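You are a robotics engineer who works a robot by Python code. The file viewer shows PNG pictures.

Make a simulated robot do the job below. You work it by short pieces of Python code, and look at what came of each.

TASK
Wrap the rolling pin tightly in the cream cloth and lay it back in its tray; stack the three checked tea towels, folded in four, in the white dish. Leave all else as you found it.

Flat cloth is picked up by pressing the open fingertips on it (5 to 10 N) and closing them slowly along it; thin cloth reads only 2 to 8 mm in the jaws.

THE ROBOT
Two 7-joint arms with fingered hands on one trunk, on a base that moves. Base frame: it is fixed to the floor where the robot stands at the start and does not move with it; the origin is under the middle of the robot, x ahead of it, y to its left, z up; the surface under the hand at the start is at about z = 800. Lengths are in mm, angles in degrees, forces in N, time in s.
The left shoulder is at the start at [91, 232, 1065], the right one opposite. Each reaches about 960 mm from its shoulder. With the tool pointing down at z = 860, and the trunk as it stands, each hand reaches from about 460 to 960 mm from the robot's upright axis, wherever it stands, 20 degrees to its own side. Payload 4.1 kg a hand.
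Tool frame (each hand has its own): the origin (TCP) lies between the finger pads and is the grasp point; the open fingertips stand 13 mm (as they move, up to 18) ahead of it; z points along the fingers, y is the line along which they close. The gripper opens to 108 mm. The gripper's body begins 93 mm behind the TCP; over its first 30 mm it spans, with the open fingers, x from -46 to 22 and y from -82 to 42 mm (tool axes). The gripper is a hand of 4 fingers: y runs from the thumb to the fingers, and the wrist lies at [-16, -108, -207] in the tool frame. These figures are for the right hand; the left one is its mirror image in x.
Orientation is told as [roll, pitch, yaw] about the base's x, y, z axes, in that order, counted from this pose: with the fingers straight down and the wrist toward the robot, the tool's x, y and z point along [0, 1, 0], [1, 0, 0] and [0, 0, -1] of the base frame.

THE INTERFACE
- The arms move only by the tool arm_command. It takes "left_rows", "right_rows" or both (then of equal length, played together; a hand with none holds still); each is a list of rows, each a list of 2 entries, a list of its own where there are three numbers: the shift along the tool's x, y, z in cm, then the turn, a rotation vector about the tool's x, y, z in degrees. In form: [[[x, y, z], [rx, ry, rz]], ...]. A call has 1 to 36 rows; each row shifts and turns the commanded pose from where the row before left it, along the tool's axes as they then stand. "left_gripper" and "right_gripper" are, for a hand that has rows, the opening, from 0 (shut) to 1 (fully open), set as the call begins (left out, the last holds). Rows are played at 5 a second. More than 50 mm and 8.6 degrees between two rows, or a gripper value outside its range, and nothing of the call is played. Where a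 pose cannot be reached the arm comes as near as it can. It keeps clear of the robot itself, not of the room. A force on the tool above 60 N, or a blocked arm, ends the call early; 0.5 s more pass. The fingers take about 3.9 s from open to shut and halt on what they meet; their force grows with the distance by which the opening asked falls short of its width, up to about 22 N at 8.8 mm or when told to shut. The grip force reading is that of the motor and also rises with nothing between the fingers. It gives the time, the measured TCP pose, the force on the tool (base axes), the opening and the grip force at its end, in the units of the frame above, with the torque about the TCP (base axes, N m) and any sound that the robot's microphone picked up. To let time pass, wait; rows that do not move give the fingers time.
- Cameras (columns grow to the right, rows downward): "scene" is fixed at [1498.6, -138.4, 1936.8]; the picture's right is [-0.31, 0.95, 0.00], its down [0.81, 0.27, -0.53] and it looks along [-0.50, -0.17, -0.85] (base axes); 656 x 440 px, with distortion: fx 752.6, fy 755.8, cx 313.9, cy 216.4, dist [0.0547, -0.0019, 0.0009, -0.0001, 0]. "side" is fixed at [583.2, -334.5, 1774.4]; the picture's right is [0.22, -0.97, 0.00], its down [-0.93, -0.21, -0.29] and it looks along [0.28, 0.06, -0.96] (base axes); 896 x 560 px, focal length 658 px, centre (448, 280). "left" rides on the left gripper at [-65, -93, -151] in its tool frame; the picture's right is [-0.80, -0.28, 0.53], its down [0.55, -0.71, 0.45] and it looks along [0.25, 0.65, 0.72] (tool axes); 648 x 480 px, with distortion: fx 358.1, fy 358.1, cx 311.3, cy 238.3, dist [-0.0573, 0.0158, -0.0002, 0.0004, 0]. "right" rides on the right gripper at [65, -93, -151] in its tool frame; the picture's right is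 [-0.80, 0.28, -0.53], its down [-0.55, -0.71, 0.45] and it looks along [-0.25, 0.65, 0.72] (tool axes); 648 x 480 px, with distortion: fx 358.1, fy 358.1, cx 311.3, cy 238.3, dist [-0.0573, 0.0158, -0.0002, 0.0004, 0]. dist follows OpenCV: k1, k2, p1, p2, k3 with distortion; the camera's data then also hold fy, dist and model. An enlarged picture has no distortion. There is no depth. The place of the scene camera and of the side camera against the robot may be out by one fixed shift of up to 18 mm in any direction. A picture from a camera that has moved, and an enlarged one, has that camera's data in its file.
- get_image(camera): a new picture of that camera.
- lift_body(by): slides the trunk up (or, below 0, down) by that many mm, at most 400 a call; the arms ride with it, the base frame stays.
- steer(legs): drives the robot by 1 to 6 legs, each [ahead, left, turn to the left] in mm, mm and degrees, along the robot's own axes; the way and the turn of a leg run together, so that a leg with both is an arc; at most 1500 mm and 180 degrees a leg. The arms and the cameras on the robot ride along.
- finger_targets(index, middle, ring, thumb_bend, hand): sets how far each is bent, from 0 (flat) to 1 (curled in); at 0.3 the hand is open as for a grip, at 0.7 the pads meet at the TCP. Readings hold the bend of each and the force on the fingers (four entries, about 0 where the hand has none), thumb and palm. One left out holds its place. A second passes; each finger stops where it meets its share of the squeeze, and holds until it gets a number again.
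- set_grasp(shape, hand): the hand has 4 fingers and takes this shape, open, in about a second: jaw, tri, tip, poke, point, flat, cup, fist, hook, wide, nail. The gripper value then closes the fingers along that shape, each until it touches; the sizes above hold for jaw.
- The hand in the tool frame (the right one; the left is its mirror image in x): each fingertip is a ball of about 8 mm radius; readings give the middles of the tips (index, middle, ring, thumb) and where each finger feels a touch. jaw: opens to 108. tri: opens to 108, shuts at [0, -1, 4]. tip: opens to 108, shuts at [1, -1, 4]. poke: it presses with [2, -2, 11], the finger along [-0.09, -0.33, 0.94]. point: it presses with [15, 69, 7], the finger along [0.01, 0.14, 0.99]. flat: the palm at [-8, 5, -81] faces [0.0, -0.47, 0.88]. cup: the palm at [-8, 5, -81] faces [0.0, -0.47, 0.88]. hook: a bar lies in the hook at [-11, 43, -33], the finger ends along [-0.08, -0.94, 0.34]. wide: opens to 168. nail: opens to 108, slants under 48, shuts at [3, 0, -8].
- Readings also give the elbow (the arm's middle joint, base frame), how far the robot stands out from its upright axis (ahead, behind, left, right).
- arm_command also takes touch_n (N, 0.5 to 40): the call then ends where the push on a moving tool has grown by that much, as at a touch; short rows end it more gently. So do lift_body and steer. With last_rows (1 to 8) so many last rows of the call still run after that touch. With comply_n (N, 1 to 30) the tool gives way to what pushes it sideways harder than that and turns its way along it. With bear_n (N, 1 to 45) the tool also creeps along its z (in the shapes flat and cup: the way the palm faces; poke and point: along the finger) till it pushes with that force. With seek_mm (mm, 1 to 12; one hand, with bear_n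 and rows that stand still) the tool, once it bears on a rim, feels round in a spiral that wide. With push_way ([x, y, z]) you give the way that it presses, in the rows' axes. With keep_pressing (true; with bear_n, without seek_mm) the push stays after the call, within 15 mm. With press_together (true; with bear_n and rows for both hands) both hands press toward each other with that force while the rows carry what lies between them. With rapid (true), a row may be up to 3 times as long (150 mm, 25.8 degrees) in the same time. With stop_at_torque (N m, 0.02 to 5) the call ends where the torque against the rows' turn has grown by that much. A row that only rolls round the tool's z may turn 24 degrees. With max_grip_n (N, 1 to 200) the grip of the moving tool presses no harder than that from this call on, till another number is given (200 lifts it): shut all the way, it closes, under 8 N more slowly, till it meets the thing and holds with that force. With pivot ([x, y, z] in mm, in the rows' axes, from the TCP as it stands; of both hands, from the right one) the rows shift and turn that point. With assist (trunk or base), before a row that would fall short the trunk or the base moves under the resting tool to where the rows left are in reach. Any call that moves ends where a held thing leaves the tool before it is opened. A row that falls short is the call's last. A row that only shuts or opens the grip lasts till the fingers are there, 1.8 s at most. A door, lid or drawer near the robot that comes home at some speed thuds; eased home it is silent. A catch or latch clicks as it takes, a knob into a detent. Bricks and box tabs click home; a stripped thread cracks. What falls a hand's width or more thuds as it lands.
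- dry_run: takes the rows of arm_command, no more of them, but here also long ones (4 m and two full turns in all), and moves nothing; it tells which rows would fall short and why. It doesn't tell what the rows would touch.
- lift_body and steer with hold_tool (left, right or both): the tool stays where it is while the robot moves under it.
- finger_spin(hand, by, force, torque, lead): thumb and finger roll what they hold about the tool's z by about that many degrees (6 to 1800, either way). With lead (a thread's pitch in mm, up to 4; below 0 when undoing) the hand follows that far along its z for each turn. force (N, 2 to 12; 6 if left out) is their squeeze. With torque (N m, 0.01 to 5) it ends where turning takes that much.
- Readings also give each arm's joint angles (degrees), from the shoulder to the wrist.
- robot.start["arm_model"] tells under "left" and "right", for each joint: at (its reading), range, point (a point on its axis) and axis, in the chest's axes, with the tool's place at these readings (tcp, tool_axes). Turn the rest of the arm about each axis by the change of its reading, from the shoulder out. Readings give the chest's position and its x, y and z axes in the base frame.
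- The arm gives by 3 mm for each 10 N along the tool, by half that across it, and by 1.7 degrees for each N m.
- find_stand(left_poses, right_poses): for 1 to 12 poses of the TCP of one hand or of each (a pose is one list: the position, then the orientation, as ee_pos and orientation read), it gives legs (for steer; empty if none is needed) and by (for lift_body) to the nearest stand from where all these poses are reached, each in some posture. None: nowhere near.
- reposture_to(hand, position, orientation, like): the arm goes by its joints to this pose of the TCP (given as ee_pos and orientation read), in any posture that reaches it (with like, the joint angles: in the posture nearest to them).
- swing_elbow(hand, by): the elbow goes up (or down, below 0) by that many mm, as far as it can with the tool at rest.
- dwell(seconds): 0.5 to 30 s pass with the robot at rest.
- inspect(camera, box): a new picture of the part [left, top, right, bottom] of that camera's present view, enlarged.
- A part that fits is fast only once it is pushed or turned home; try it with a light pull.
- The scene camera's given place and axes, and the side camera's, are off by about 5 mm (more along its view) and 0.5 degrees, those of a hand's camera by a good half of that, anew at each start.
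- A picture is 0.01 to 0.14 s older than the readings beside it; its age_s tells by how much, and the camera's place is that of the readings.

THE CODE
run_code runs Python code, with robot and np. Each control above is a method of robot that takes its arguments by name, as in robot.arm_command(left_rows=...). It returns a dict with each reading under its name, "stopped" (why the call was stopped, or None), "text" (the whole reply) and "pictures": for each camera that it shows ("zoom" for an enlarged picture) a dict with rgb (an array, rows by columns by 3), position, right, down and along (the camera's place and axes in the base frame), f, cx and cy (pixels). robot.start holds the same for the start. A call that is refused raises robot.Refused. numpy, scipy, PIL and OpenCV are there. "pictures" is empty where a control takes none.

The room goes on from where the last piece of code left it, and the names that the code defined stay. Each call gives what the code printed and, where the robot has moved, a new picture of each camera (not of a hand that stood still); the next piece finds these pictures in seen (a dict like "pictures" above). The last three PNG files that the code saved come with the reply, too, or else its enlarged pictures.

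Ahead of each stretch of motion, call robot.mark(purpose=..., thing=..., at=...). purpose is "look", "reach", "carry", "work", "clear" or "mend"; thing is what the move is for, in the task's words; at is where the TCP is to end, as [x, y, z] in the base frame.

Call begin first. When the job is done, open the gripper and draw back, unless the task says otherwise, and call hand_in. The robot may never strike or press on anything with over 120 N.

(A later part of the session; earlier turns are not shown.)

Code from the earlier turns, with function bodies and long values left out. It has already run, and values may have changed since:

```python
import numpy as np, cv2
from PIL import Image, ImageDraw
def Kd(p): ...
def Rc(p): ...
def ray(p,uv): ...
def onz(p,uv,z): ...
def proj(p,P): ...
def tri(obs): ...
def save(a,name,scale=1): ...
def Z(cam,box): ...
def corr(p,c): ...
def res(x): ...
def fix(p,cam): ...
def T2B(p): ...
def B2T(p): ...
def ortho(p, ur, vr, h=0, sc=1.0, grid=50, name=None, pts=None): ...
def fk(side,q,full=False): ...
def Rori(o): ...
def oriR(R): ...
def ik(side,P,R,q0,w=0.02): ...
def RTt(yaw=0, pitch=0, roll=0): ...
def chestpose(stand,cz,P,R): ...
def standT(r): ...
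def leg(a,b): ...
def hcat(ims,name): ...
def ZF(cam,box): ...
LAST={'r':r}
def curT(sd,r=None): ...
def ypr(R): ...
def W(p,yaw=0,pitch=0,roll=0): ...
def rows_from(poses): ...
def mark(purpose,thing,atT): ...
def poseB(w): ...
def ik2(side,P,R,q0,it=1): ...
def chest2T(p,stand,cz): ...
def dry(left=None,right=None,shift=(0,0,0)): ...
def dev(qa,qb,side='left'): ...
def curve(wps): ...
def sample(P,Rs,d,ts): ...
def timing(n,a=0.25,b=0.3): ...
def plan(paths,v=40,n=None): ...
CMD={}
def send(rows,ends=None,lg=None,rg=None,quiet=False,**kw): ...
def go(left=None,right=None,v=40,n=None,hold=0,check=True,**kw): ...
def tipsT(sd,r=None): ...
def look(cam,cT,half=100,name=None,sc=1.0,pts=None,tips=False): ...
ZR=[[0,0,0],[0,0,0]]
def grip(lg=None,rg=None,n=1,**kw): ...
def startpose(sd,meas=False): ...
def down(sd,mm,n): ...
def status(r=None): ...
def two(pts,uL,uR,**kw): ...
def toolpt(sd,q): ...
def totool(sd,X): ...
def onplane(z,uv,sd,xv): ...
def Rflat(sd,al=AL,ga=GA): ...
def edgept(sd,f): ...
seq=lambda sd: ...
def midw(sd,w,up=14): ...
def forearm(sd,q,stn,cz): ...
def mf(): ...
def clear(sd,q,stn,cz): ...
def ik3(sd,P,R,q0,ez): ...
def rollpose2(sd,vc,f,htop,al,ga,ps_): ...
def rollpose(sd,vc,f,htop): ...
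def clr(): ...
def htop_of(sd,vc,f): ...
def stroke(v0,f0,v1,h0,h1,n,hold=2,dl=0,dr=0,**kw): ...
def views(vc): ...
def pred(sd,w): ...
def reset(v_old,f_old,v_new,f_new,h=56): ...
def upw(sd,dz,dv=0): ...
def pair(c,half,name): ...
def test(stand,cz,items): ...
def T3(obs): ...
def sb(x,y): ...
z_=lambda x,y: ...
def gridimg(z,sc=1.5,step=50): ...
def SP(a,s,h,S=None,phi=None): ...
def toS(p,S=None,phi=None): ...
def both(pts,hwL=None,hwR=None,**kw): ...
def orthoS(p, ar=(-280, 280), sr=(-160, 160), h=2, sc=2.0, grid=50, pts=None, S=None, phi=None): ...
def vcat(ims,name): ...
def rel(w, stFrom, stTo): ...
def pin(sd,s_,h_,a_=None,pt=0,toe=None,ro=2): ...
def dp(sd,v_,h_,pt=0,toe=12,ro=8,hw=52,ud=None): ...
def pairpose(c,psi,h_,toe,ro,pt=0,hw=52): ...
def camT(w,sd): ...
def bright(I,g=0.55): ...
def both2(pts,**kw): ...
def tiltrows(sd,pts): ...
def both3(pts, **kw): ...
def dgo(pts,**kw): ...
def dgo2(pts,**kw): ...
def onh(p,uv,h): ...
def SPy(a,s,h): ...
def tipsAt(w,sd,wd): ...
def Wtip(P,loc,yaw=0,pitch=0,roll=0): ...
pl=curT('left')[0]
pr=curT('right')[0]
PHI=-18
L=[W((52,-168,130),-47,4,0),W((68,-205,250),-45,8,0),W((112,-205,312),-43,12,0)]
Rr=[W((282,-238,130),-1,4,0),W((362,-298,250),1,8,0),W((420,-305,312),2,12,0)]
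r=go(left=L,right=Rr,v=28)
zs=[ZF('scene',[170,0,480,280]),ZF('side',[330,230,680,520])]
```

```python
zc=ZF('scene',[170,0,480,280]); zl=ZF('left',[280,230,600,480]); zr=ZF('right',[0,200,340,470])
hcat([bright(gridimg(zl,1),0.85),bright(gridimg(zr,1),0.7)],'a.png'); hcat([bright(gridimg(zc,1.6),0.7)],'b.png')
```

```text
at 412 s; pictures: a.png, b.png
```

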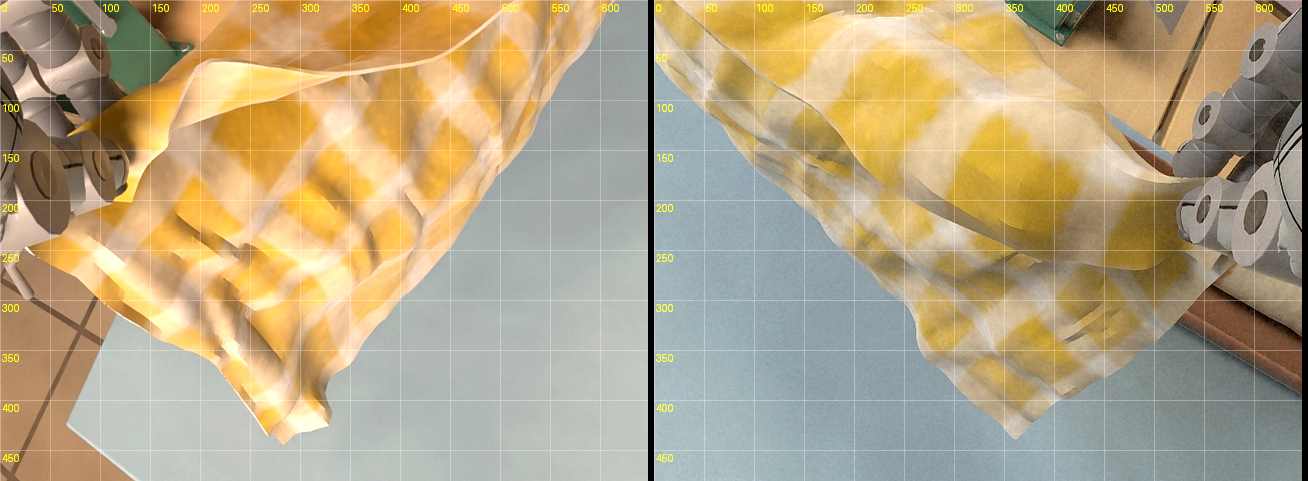

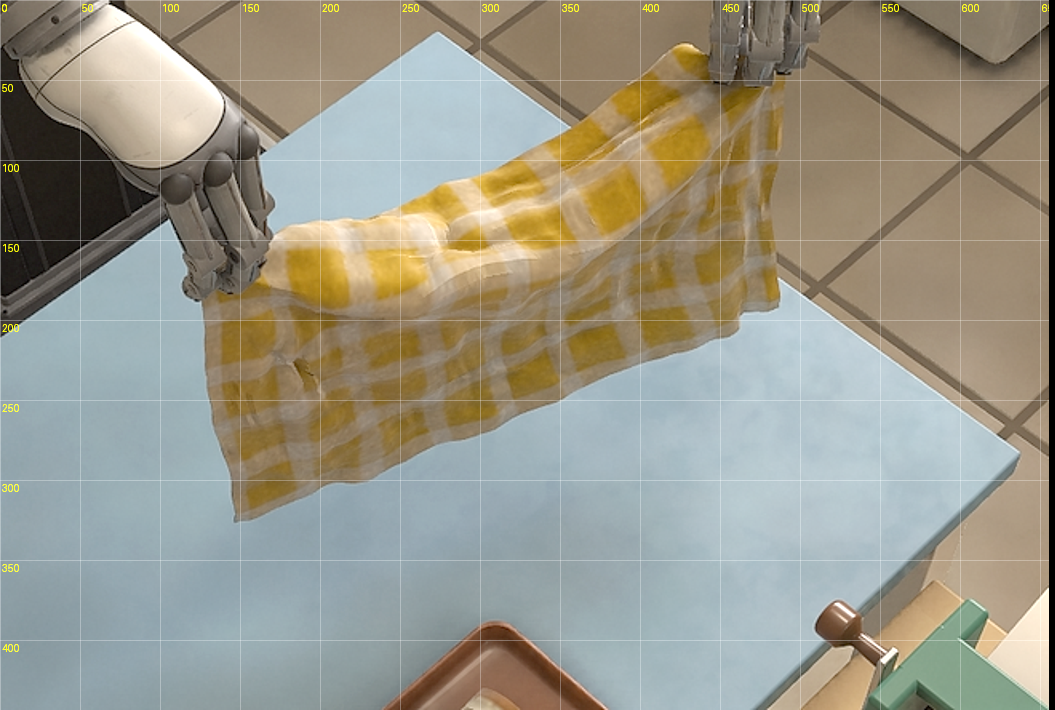

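```python
for nm,o in[('right bottom',[(zr,(361,439)),(zc,(146,326))]),('left bottom',[(zl,(284,444)),(zc,(487,190))])]:
    X,e=T3(o); print(nm,X,e,toS(X))
print(toS(curT('left')[0]),toS(curT('right')[0]))
```

```text
right bottom [ 453.7 -312.9   69.5] [1.2, 1.2] [142.7  90.6  69.5]
left bottom [  66.4 -179.8   67.8] [1.1, 1.1] [-266.8   97.5   67.8]
[-215.1   84.8  312.3] [109.6  86.3 312. ]
at 412 s; pictures: none, as the robot has not moved
```

```python
TL,TR=-25,20
def both4(pts,**kw):  # (s,h,pitch,hw,shift)
    return go(left=[W(SP(sh-hw,s_,h_),PHI+TL,pt) for s_,h_,pt,hw,sh in pts],right=[W(SP(sh+hw,s_,h_),PHI+TR,pt) for s_,h_,pt,hw,sh in pts],**kw)
r=both4([(130,300,14,170,-15),(155,275,15,174,6)],v=22)
zc=ZF('scene',[130,0,480,300]); zs=ZF('side',[330,150,730,450])
hcat([bright(gridimg(zc,1.2),0.8),gridimg(zs,0.9)],'b.png')
```

```text
t 413.5 stopped None stand [ 135.2 -989.6   88.1] cz 1278.4
left [ 178.  -155.5  275.4] [-43.2  15.2   0.4] F [-0.4  0.3  1.1] Tq(tool,Ncm) [  3.8   4.5 -11.2] w 3.0 g 14.9 ff [0.1, 0.1, 0.0, 0.0, 0.0, 0.0] q [ 71.  29. -58.  75.  57. -46.  20.]
    tips [[-8.8, 7.7, 3.3], [10.0, 7.9, 4.3], [26.8, 3.1, 1.6], [-0.7, -8.6, 2.1]] touch None
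right [ 508.4 -263.   275.4] [ 2.  15.3 -0.3] F [ 1.9 -1.1 -0.2] Tq(tool,Ncm) [  0.3  33.7 -19.8] w 0.0 g 14.8 ff [0.0, 0.1, 0.0, 0.0, 0.0, 0.1] q [ 59.  75. -68. 108.  36. -45.  68.]
    tips [[9.3, 3.3, 4.6], [-9.4, 5.6, 5.2], [-26.9, 1.2, -0.6], [0.5, -8.7, 2.9]] touch None
at 414 s; pictures: scene, right, left, side, b.png
```

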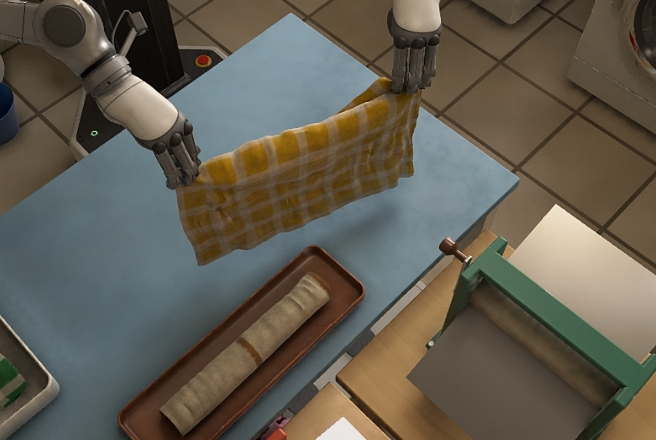

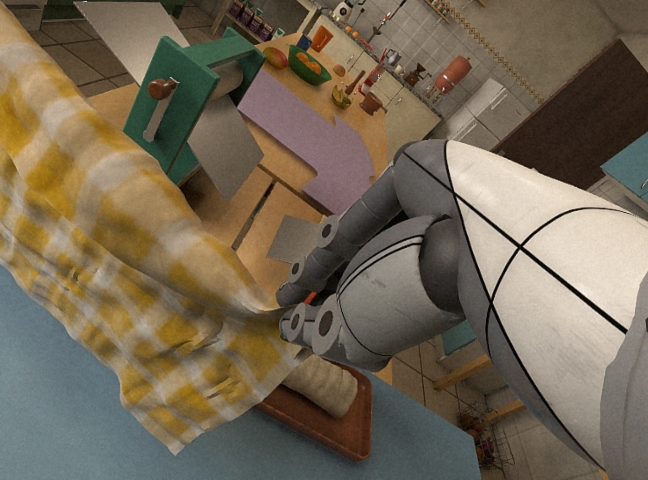

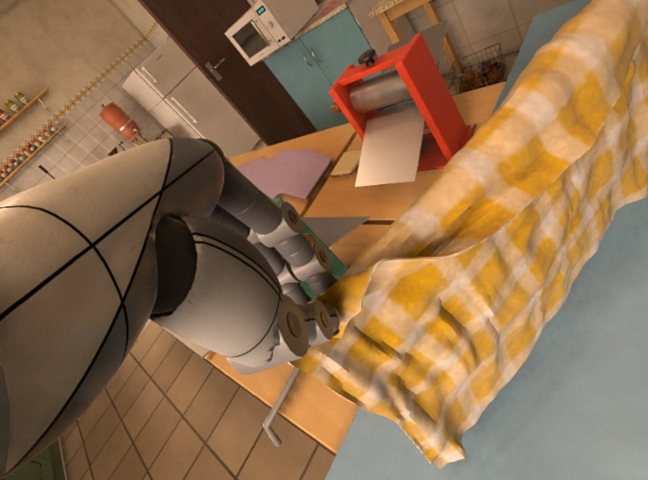

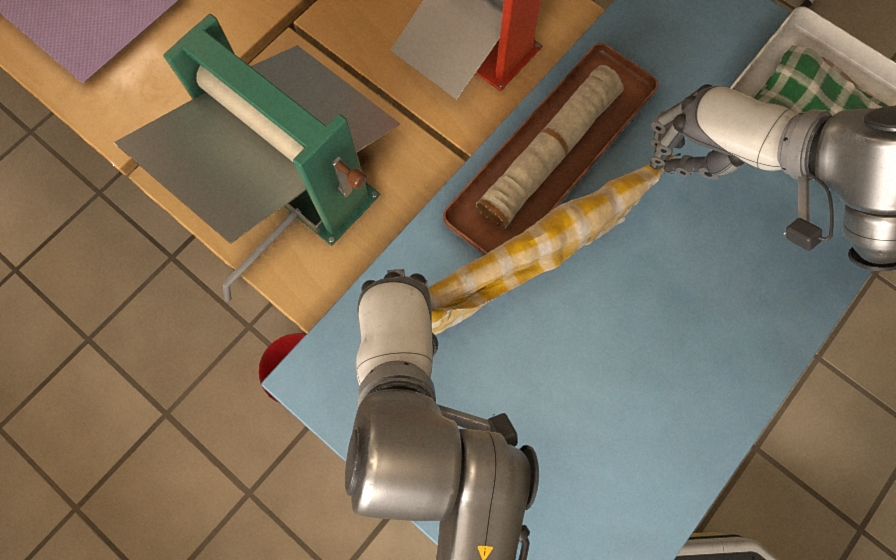

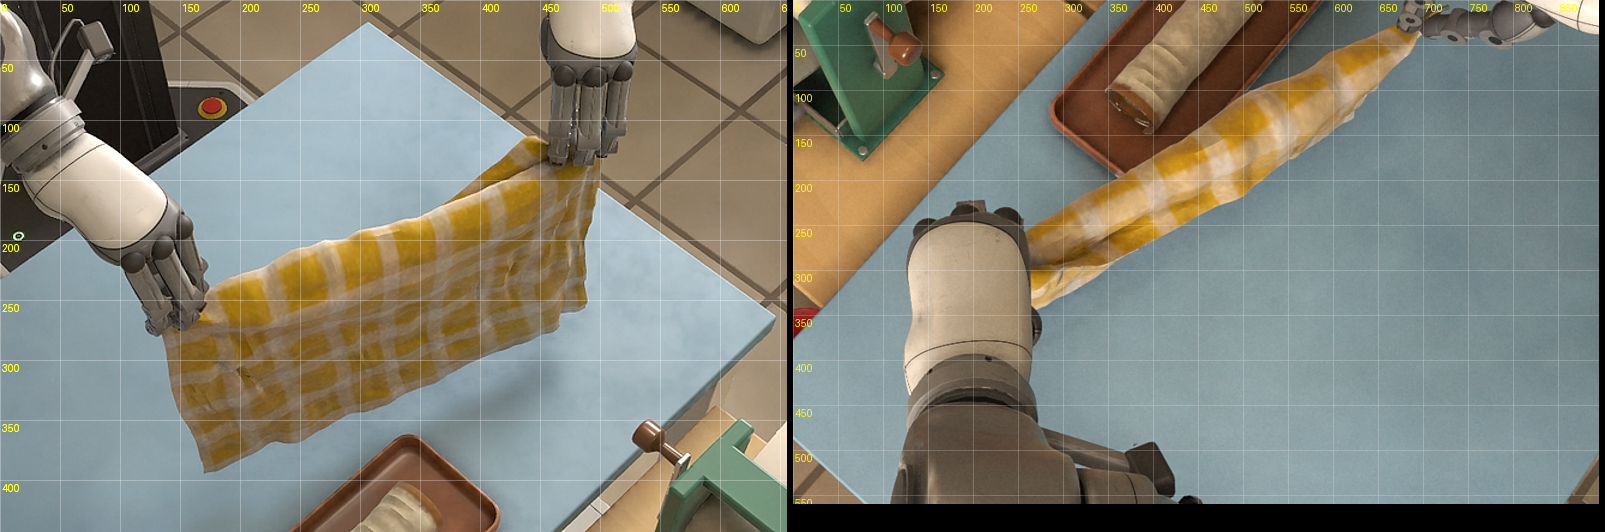

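```python
r=both4([(142,246,15,173,6),(98,207,13,173,6),(38,157,11,173,6),(-28,104,8,173,6),(-78,64,6,173,6)],v=26)
zc=ZF('scene',[130,0,480,300]); zs=ZF('side',[330,230,730,560])
hcat([bright(gridimg(zc,1.2),0.8),gridimg(zs,0.9)],'b.png')
```

```text
t 419.8 stopped None stand [ 135.2 -989.6   88.1] cz 1278.5
left [ 108.8 -378.5   64.6] [-42.9   6.   -0.1] F [0.4 1.1 1.7] Tq(tool,Ncm) [44.4 16.2 -6.4] w 0.0 g 14.7 ff [0.1, 0.1, 0.0, 0.1, 0.0, 0.0] q [ 40.  38. -63. 109.  27. -53.  38.]
    tips [[-7.9, 8.1, 5.8], [9.9, 6.5, 4.6], [27.9, 1.2, 0.9], [-1.2, -9.5, 2.4]] touch None
right [ 435.6 -484.2   63.8] [2.1 5.9 0.3] F [0.3 0.3 1.1] Tq(tool,Ncm) [22.6  9.3 -8. ] w 0.0 g 15.0 ff [0.0, 0.1, 0.0, 0.1, 0.0, 0.0] q [ 28.  71. -72. 128.   1. -57.  89.]
    tips [[11.3, 2.9, 3.7], [-8.0, 4.9, 5.0], [-26.9, 1.2, -0.6], [0.7, -9.3, 2.8]] touch None
at 420 s; pictures: scene, right, left, side, b.png
```

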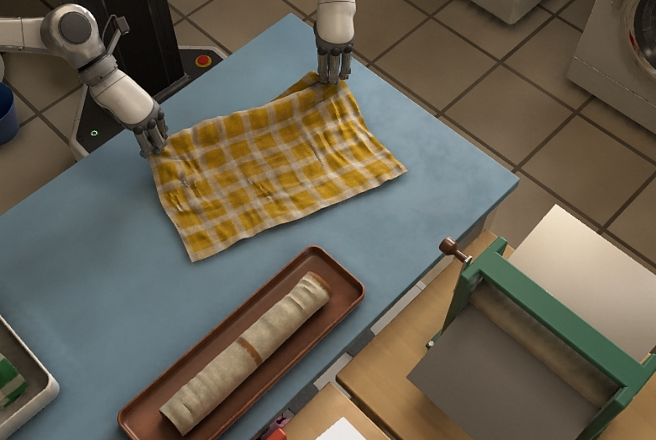

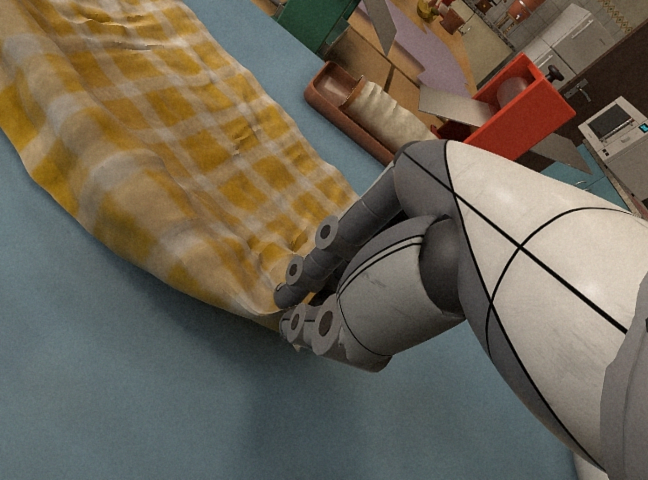

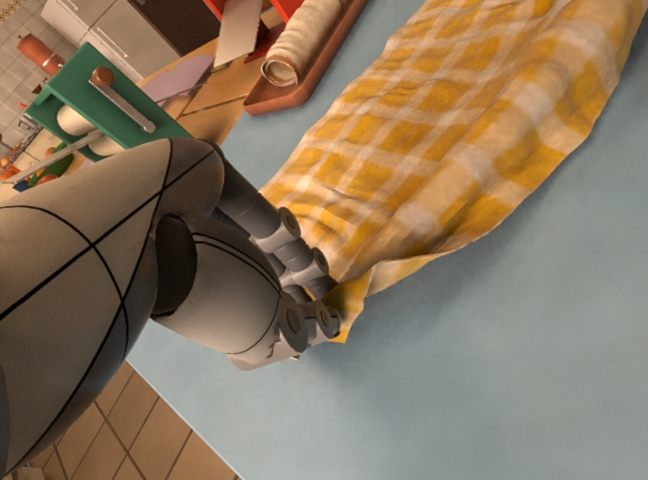

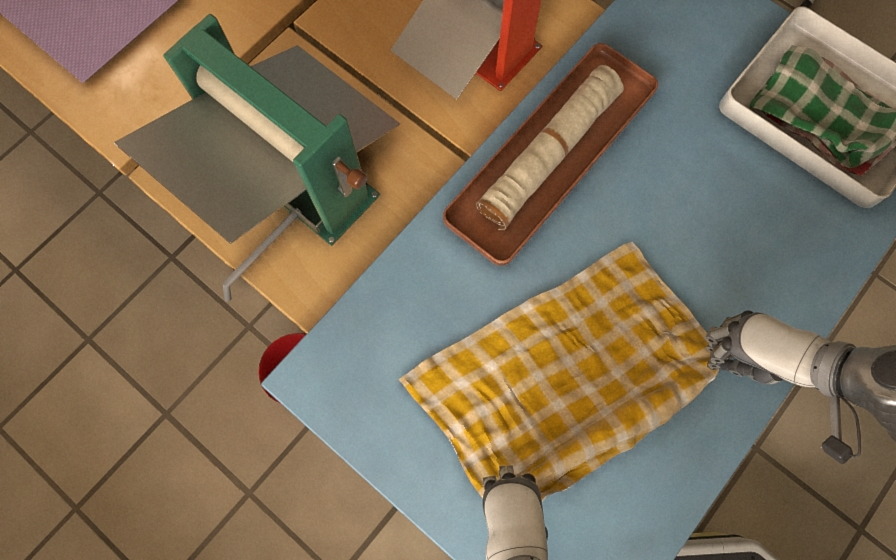

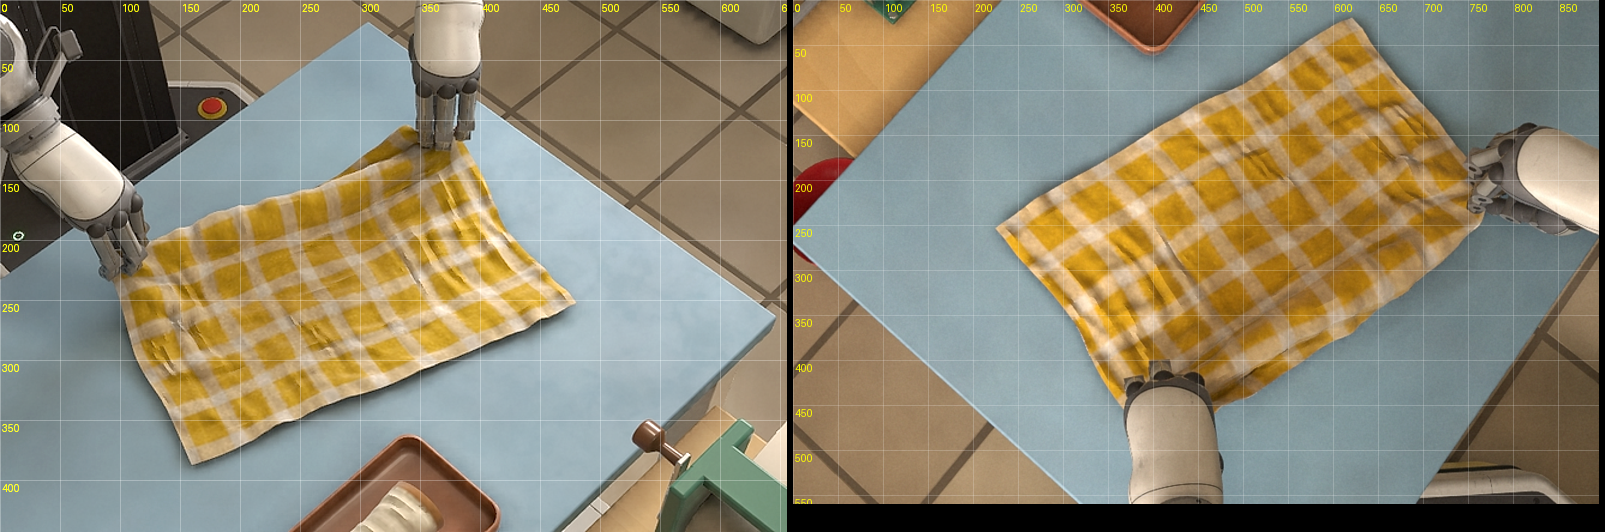

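```python
pl_=robot.get_image(camera='left')['pictures']['left']; pr_=robot.get_image(camera='right')['pictures']['right']
zs=ZF('side',[380,220,760,540]); zc=ZF('scene',[120,40,440,280])
ims=[orthoS(p,ar=(-240,240),sr=(-170,180),h=h_) for p,h_ in((zs,2),(zc,2))]
hcat(ims,'a.png')
ims=[orthoS(p,ar=(-240,240),sr=(-170,-20),h=h_) for p,h_ in((pl_,5),(pr_,5),(zs,5))]
vcat(ims,'b.png')
```

```text
at 420 s; pictures: a.png, b.png
```

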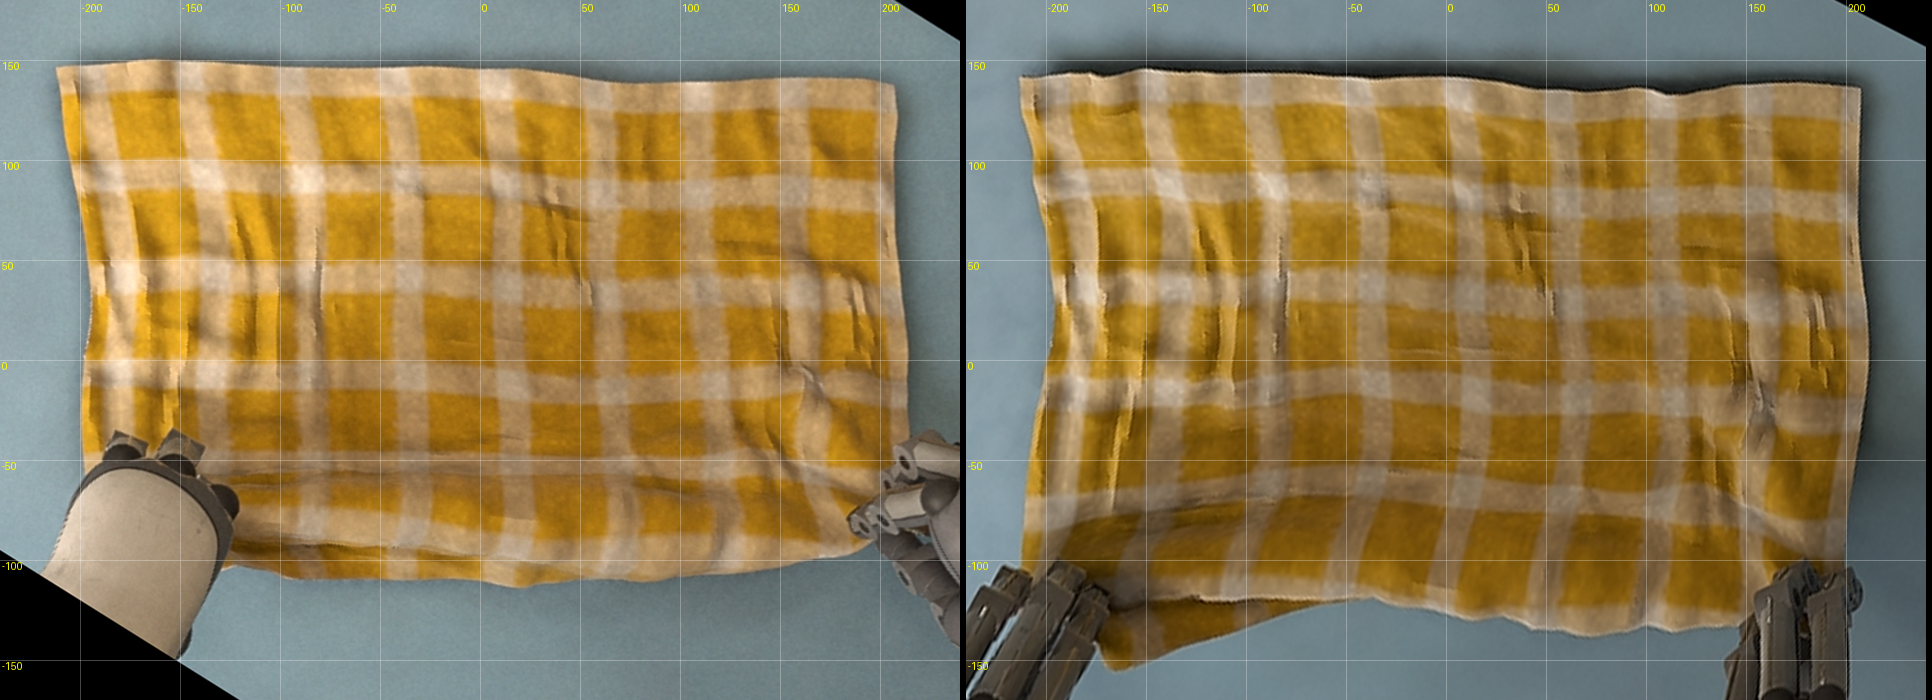

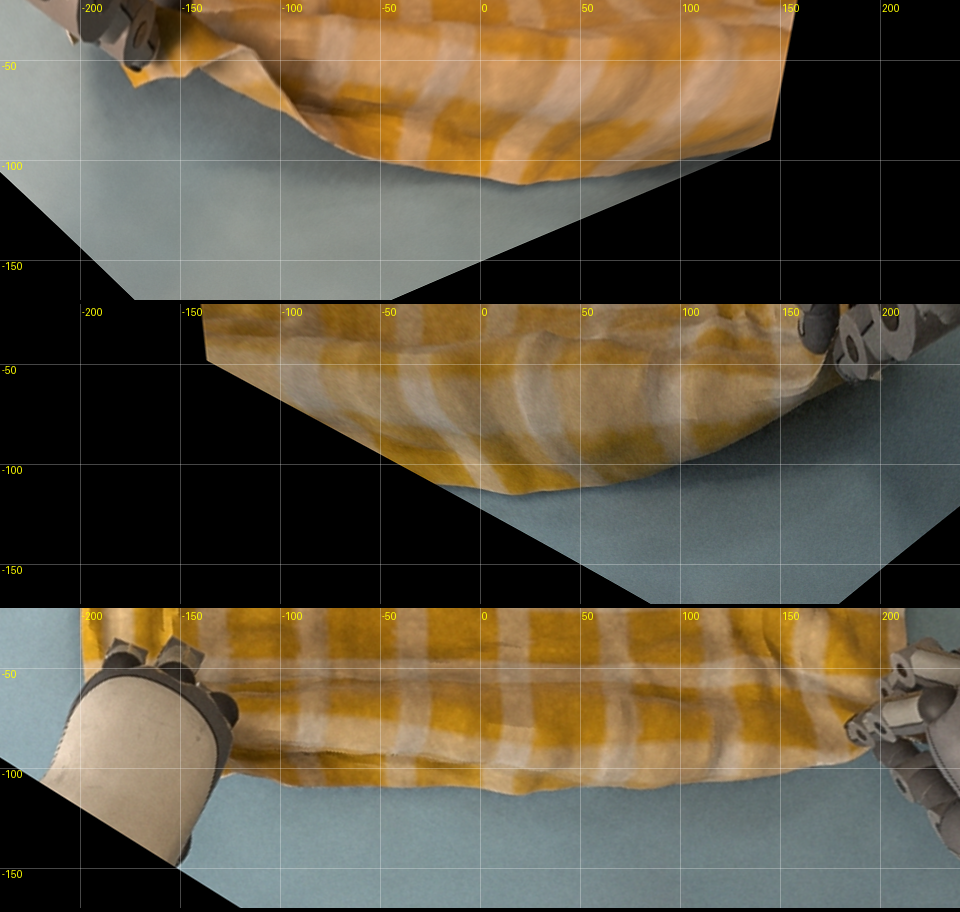

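```python
r=both4([(-70,47,5,173,6),(-76,33,4,173,6),(-97,22,3,174,6)],v=12)
zs=ZF('side',[380,220,760,560]); zc=ZF('scene',[120,30,440,280])
hcat([orthoS(p,ar=(-240,240),sr=(-190,170),h=2) for p in(zs,zc)],'a.png')
```

```text
t 421.7 stopped None stand [ 135.2 -989.6   88.1] cz 1278.2
left [ 100.  -395.4   22.1] [-43.    3.1  -0.1] F [1.7 0.6 0.8] Tq(tool,Ncm) [21.5 28.3 -1.5] w 0.0 g 14.7 ff [0.0, 0.1, 0.0, 0.0, 0.1, 0.0] q [ 37.  38. -65. 107.  26. -52.  37.]
    tips [[-8.5, 7.2, 5.1], [10.0, 7.4, 4.6], [27.9, 1.2, 0.9], [-1.2, -9.5, 2.4]] touch None
right [ 431.1 -502.9   22. ] [2.1 3.1 0. ] F [-0.1  0.5  0.6] Tq(tool,Ncm) [12.4 29.9 -6.4] w 0.0 g 14.9 ff [0.0, 0.0, 0.1, 0.0, 0.0, 0.1] q [ 26.  68. -75. 124.  -1. -56.  89.]
    tips [[11.3, 2.9, 3.7], [-8.9, 3.8, 4.7], [-26.9, 1.2, -0.6], [0.9, -9.0, 2.7]] touch None
at 422 s; pictures: scene, right, left, side, a.png
```

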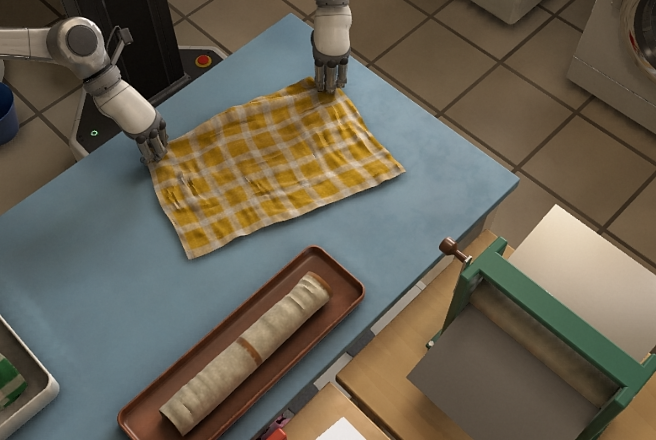

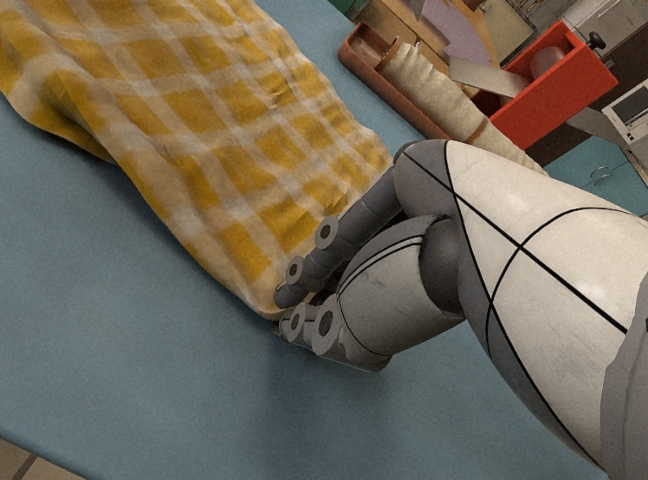

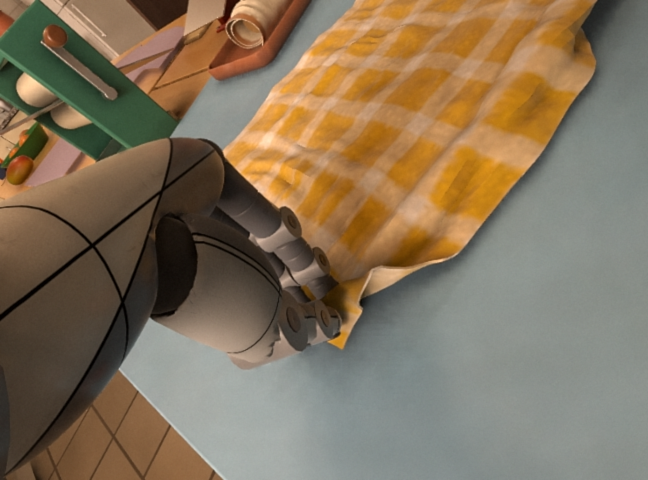

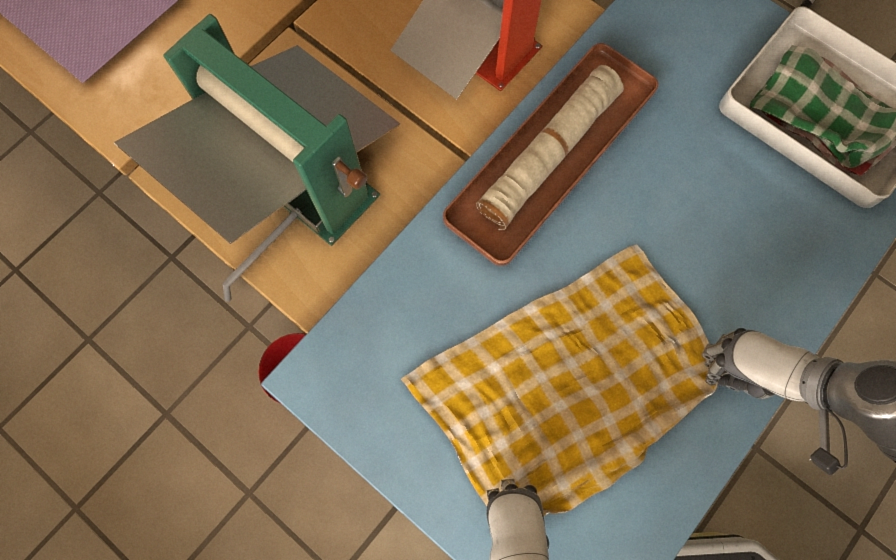

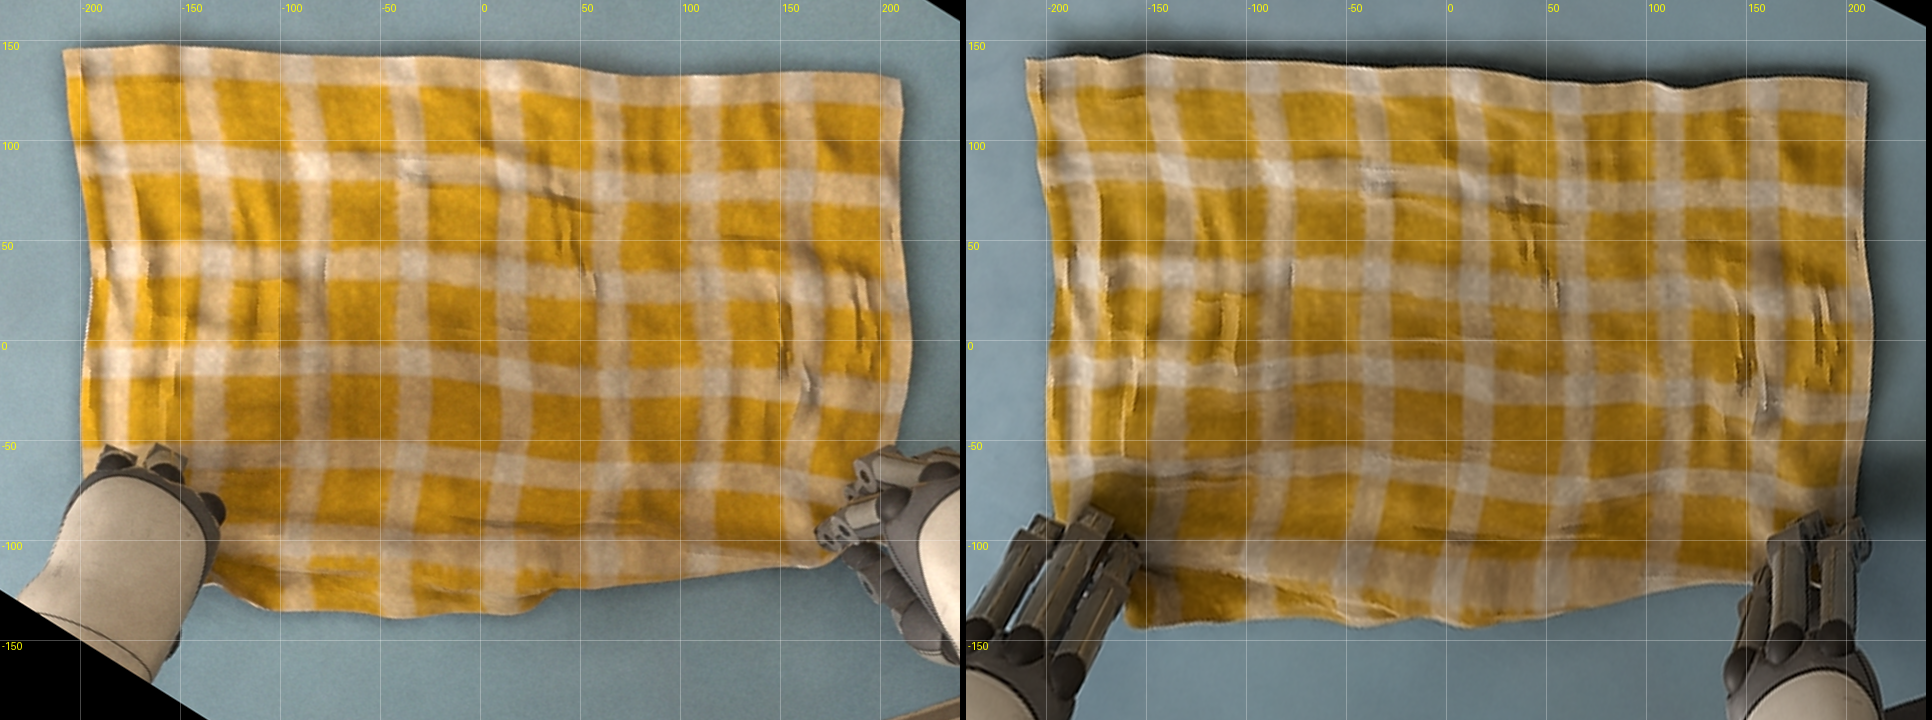

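```python
mark('clear','yellow tea towel',tuple(SP(180,-90,60)))
r=both4([(-99,22,3,175,6),(-101,27,2,177,6)],n=5,lg=0.36,rg=0.36,max_grip_n=200,quiet=True)
r=both4([(-100,40,2,178,6),(-92,62,1,180,6)],n=3)
zs=ZF('side',[380,220,760,560]); zc=ZF('scene',[120,30,440,280])
hcat([orthoS(p,ar=(-240,240),sr=(-190,170),h=2) for p in(zs,zc)],'a.png')
```

```text
t 424.1 stopped None stand [ 135.2 -989.6   88.1] cz 1278.3
left [  96.3 -387.8   62.3] [-43.    0.8   0. ] F [-0.2 -2.3 -1.1] Tq(tool,Ncm) [-40.9  12.7  -5.8] w 37.5 g 0.1 ff [0.0, 0.1, 0.0, 0.0, 0.0, 0.0] q [ 42.  40. -64. 110.  32. -57.  38.]
    tips [[-9.5, 26.9, 4.0], [10.4, 27.1, 3.4], [28.2, 27.2, 0.5], [2.3, -28.2, 2.7]] touch None
right [ 438.  -499.9   61.3] [2.2 1.1 0.1] F [0.6 0.2 0.2] Tq(tool,Ncm) [17.5 11.8  0.3] w 39.2 g 0.1 ff [0.0, 0.0, 0.0, 0.0, 0.1, 0.0] q [ 31.  73. -75. 130.   7. -58.  87.]
    tips [[9.4, 27.3, 3.6], [-10.5, 28.2, 4.7], [-26.4, 27.3, -0.1], [-2.0, -27.9, 2.4]] touch None
at 424 s; pictures: scene, right, left, side, a.png
```

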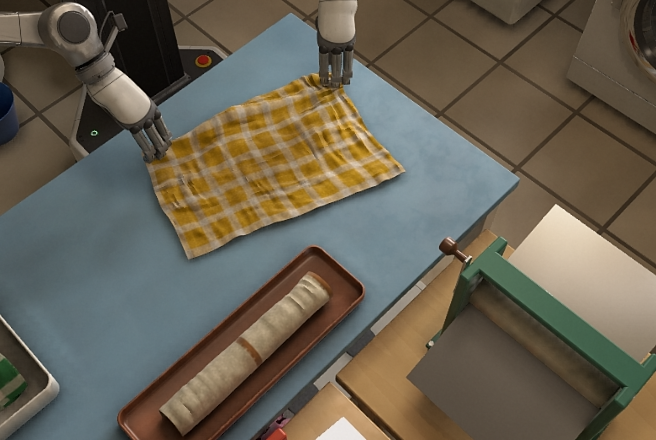

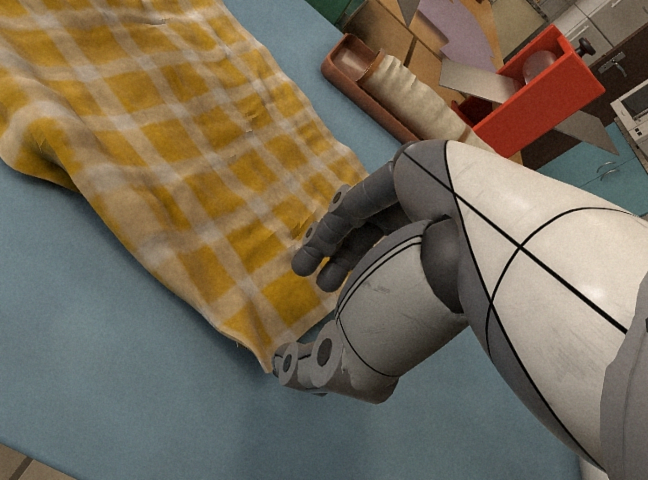

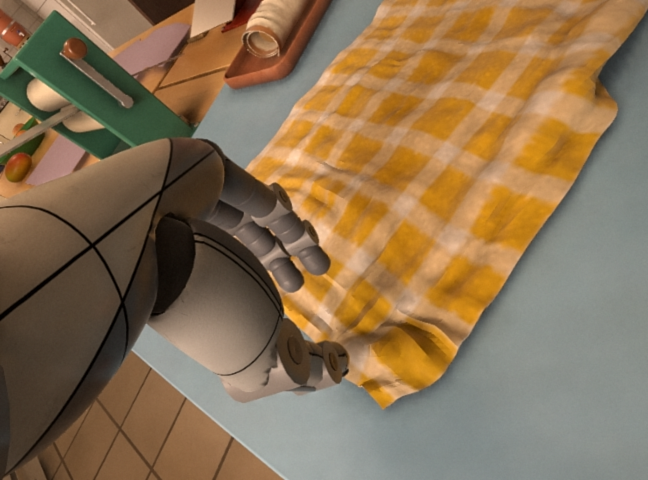

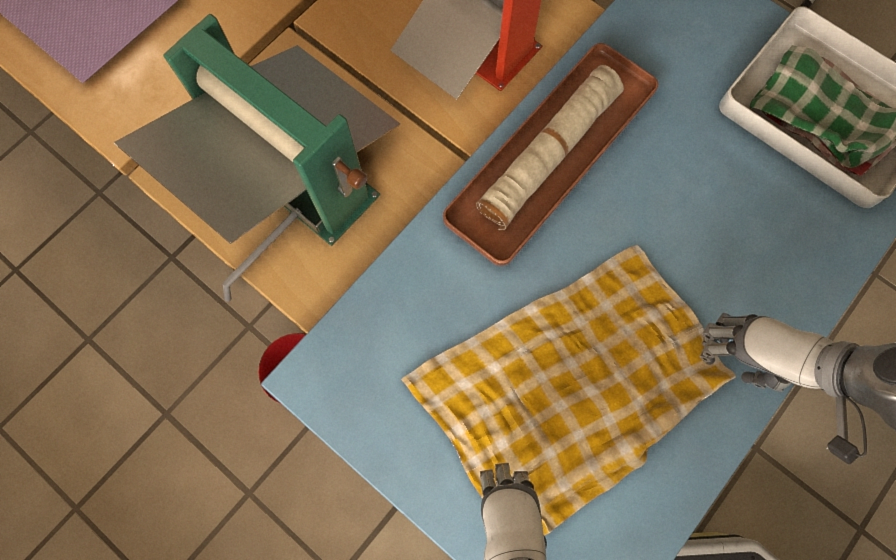

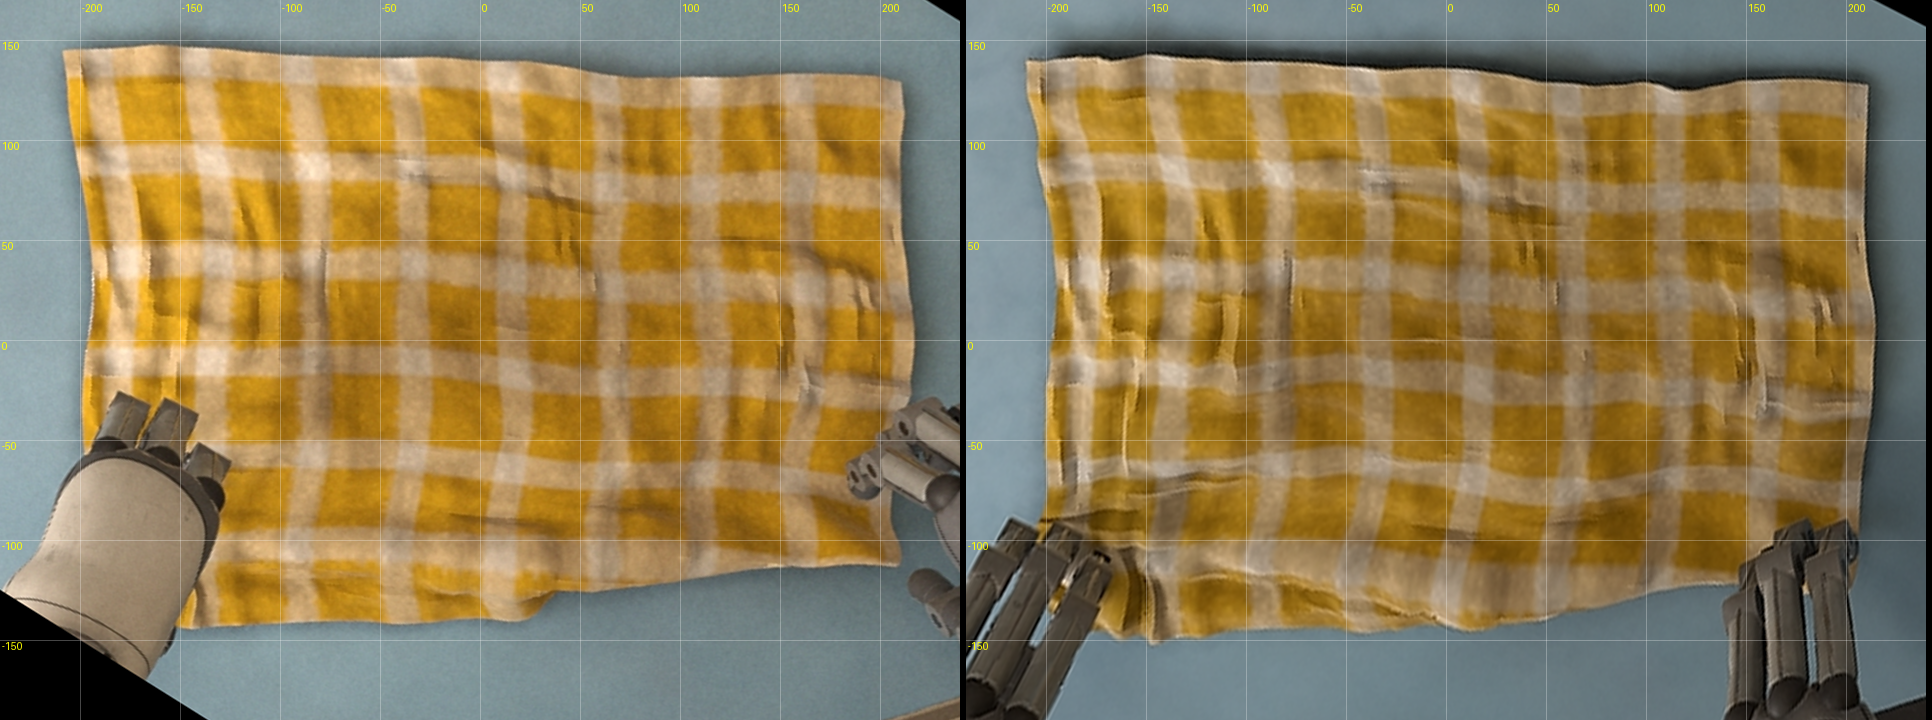

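```python
hcat([bright(gridimg(ZF('right',[150,230,370,400]),1),0.65),bright(gridimg(ZF('side',[660,330,760,430]),1),0.8)],'a.png')
hcat([bright(gridimg(ZF('left',[300,280,500,430]),1),0.85),bright(gridimg(ZF('scene',[125,120,205,200]),1),0.7)],'b.png')
```

```text
at 424 s; pictures: a.png, b.png
```

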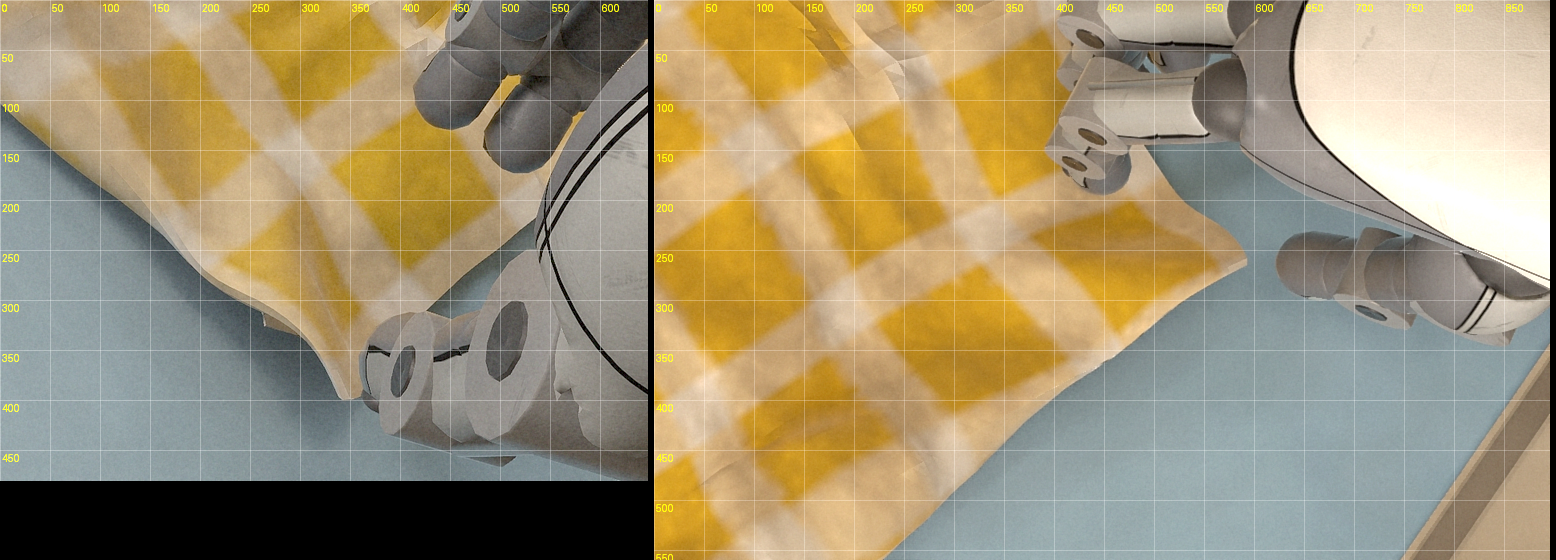

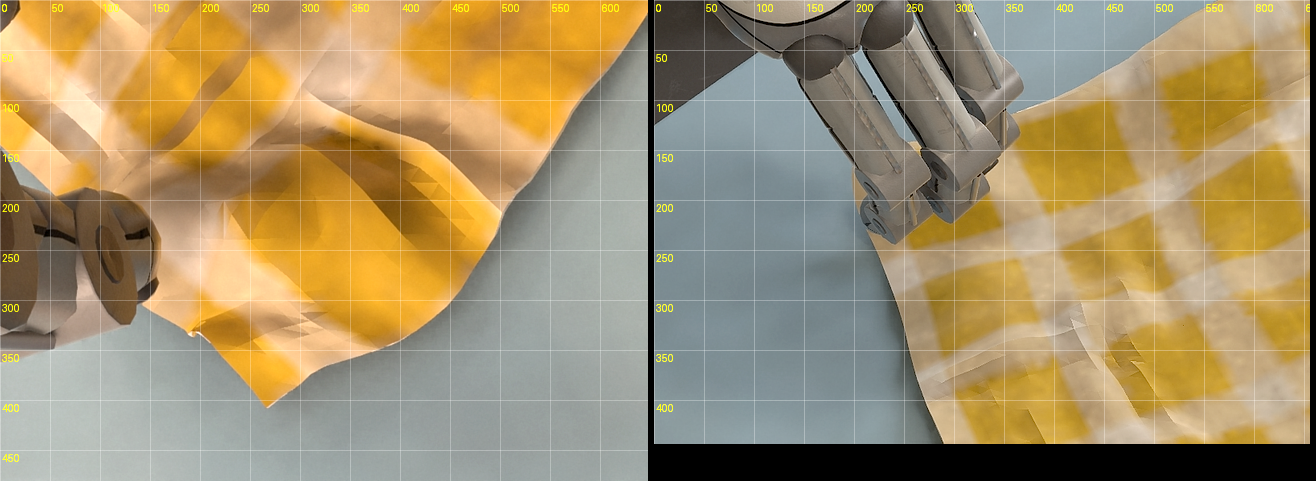

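```python
S0=SP(8,-11.5,0)[:2].copy(); PHI=-20.3; HW=187
print(S0, SP(-HW,0,13),SP(HW,0,13))
mark('reach','yellow tea towel',tuple(SP(HW,0,13)))
L=[W(SP(-HW,-35,62),PHI-10,0.5),W(SP(-HW,-3,40),PHI-1,0.4),W(SP(-HW,0,21),PHI,0.4)]
Rr=[W(SP(HW,-35,62),PHI+9,0.5),W(SP(HW,-3,40),PHI+1,0.4),W(SP(HW,0,21),PHI,0.4)]
r=go(left=L,right=Rr,v=28,lg=54/108,rg=54/108); print(clr())
zs=[look('left',SP(-HW,0,5),70,tips=True),look('right',SP(HW,0,5),70,tips=True)]
hcat([bright(z['I'],0.8) for z in zs],'a.png')
zc=ZF('scene',[120,30,440,280]); zs=ZF('side',[380,220,760,560])
pts=[toS(q)[:2] for sd in('left','right') for q in tipsT(sd)]
hcat([orthoS(p,ar=(-240,240),sr=(-170,180),h=3,pts=pts) for p in(zs,zc)],'b.png')
```

```text
[ 294.1 -368.4] [ 118.7 -303.5   13. ] [ 469.4 -433.3   13. ]
t 425.8 stopped None stand [ 135.1 -989.6   88.1] cz 1278.6
left [ 117.9 -304.4   21. ] [-20.3   0.5   0.2] F [1.2 0.  1.2] Tq(tool,Ncm) [ 25.9  31.1 -14.6] w 52.5 g 0.1 ff [0.0, 0.0, 0.0, 0.0, 0.0, 0.0] q [ 44.  26. -62.  89.  21. -61.  53.]
    tips [[-8.2, 35.3, 3.6], [10.3, 35.3, 3.7], [28.3, 35.1, 0.4], [3.1, -34.4, 3.2]] touch None
right [ 469.9 -433.7   21.5] [-20.3   0.5   0. ] F [0.6 0.2 0.5] Tq(tool,Ncm) [ 27.1   4.9 -20. ] w 53.5 g 0.1 ff [0.0, 0.1, 0.0, 0.0, 0.1, 0.1] q [ 33.  63. -72. 116.  12. -68.  98.]
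    tips [[8.5, 33.4, 4.2], [-9.2, 34.8, 3.6], [-28.7, 35.6, 0.1], [-3.0, -35.4, 3.8]] touch None
{'left': 150, 'right': 143}
at 426 s; pictures: scene, right, left, side, a.png, b.png
```

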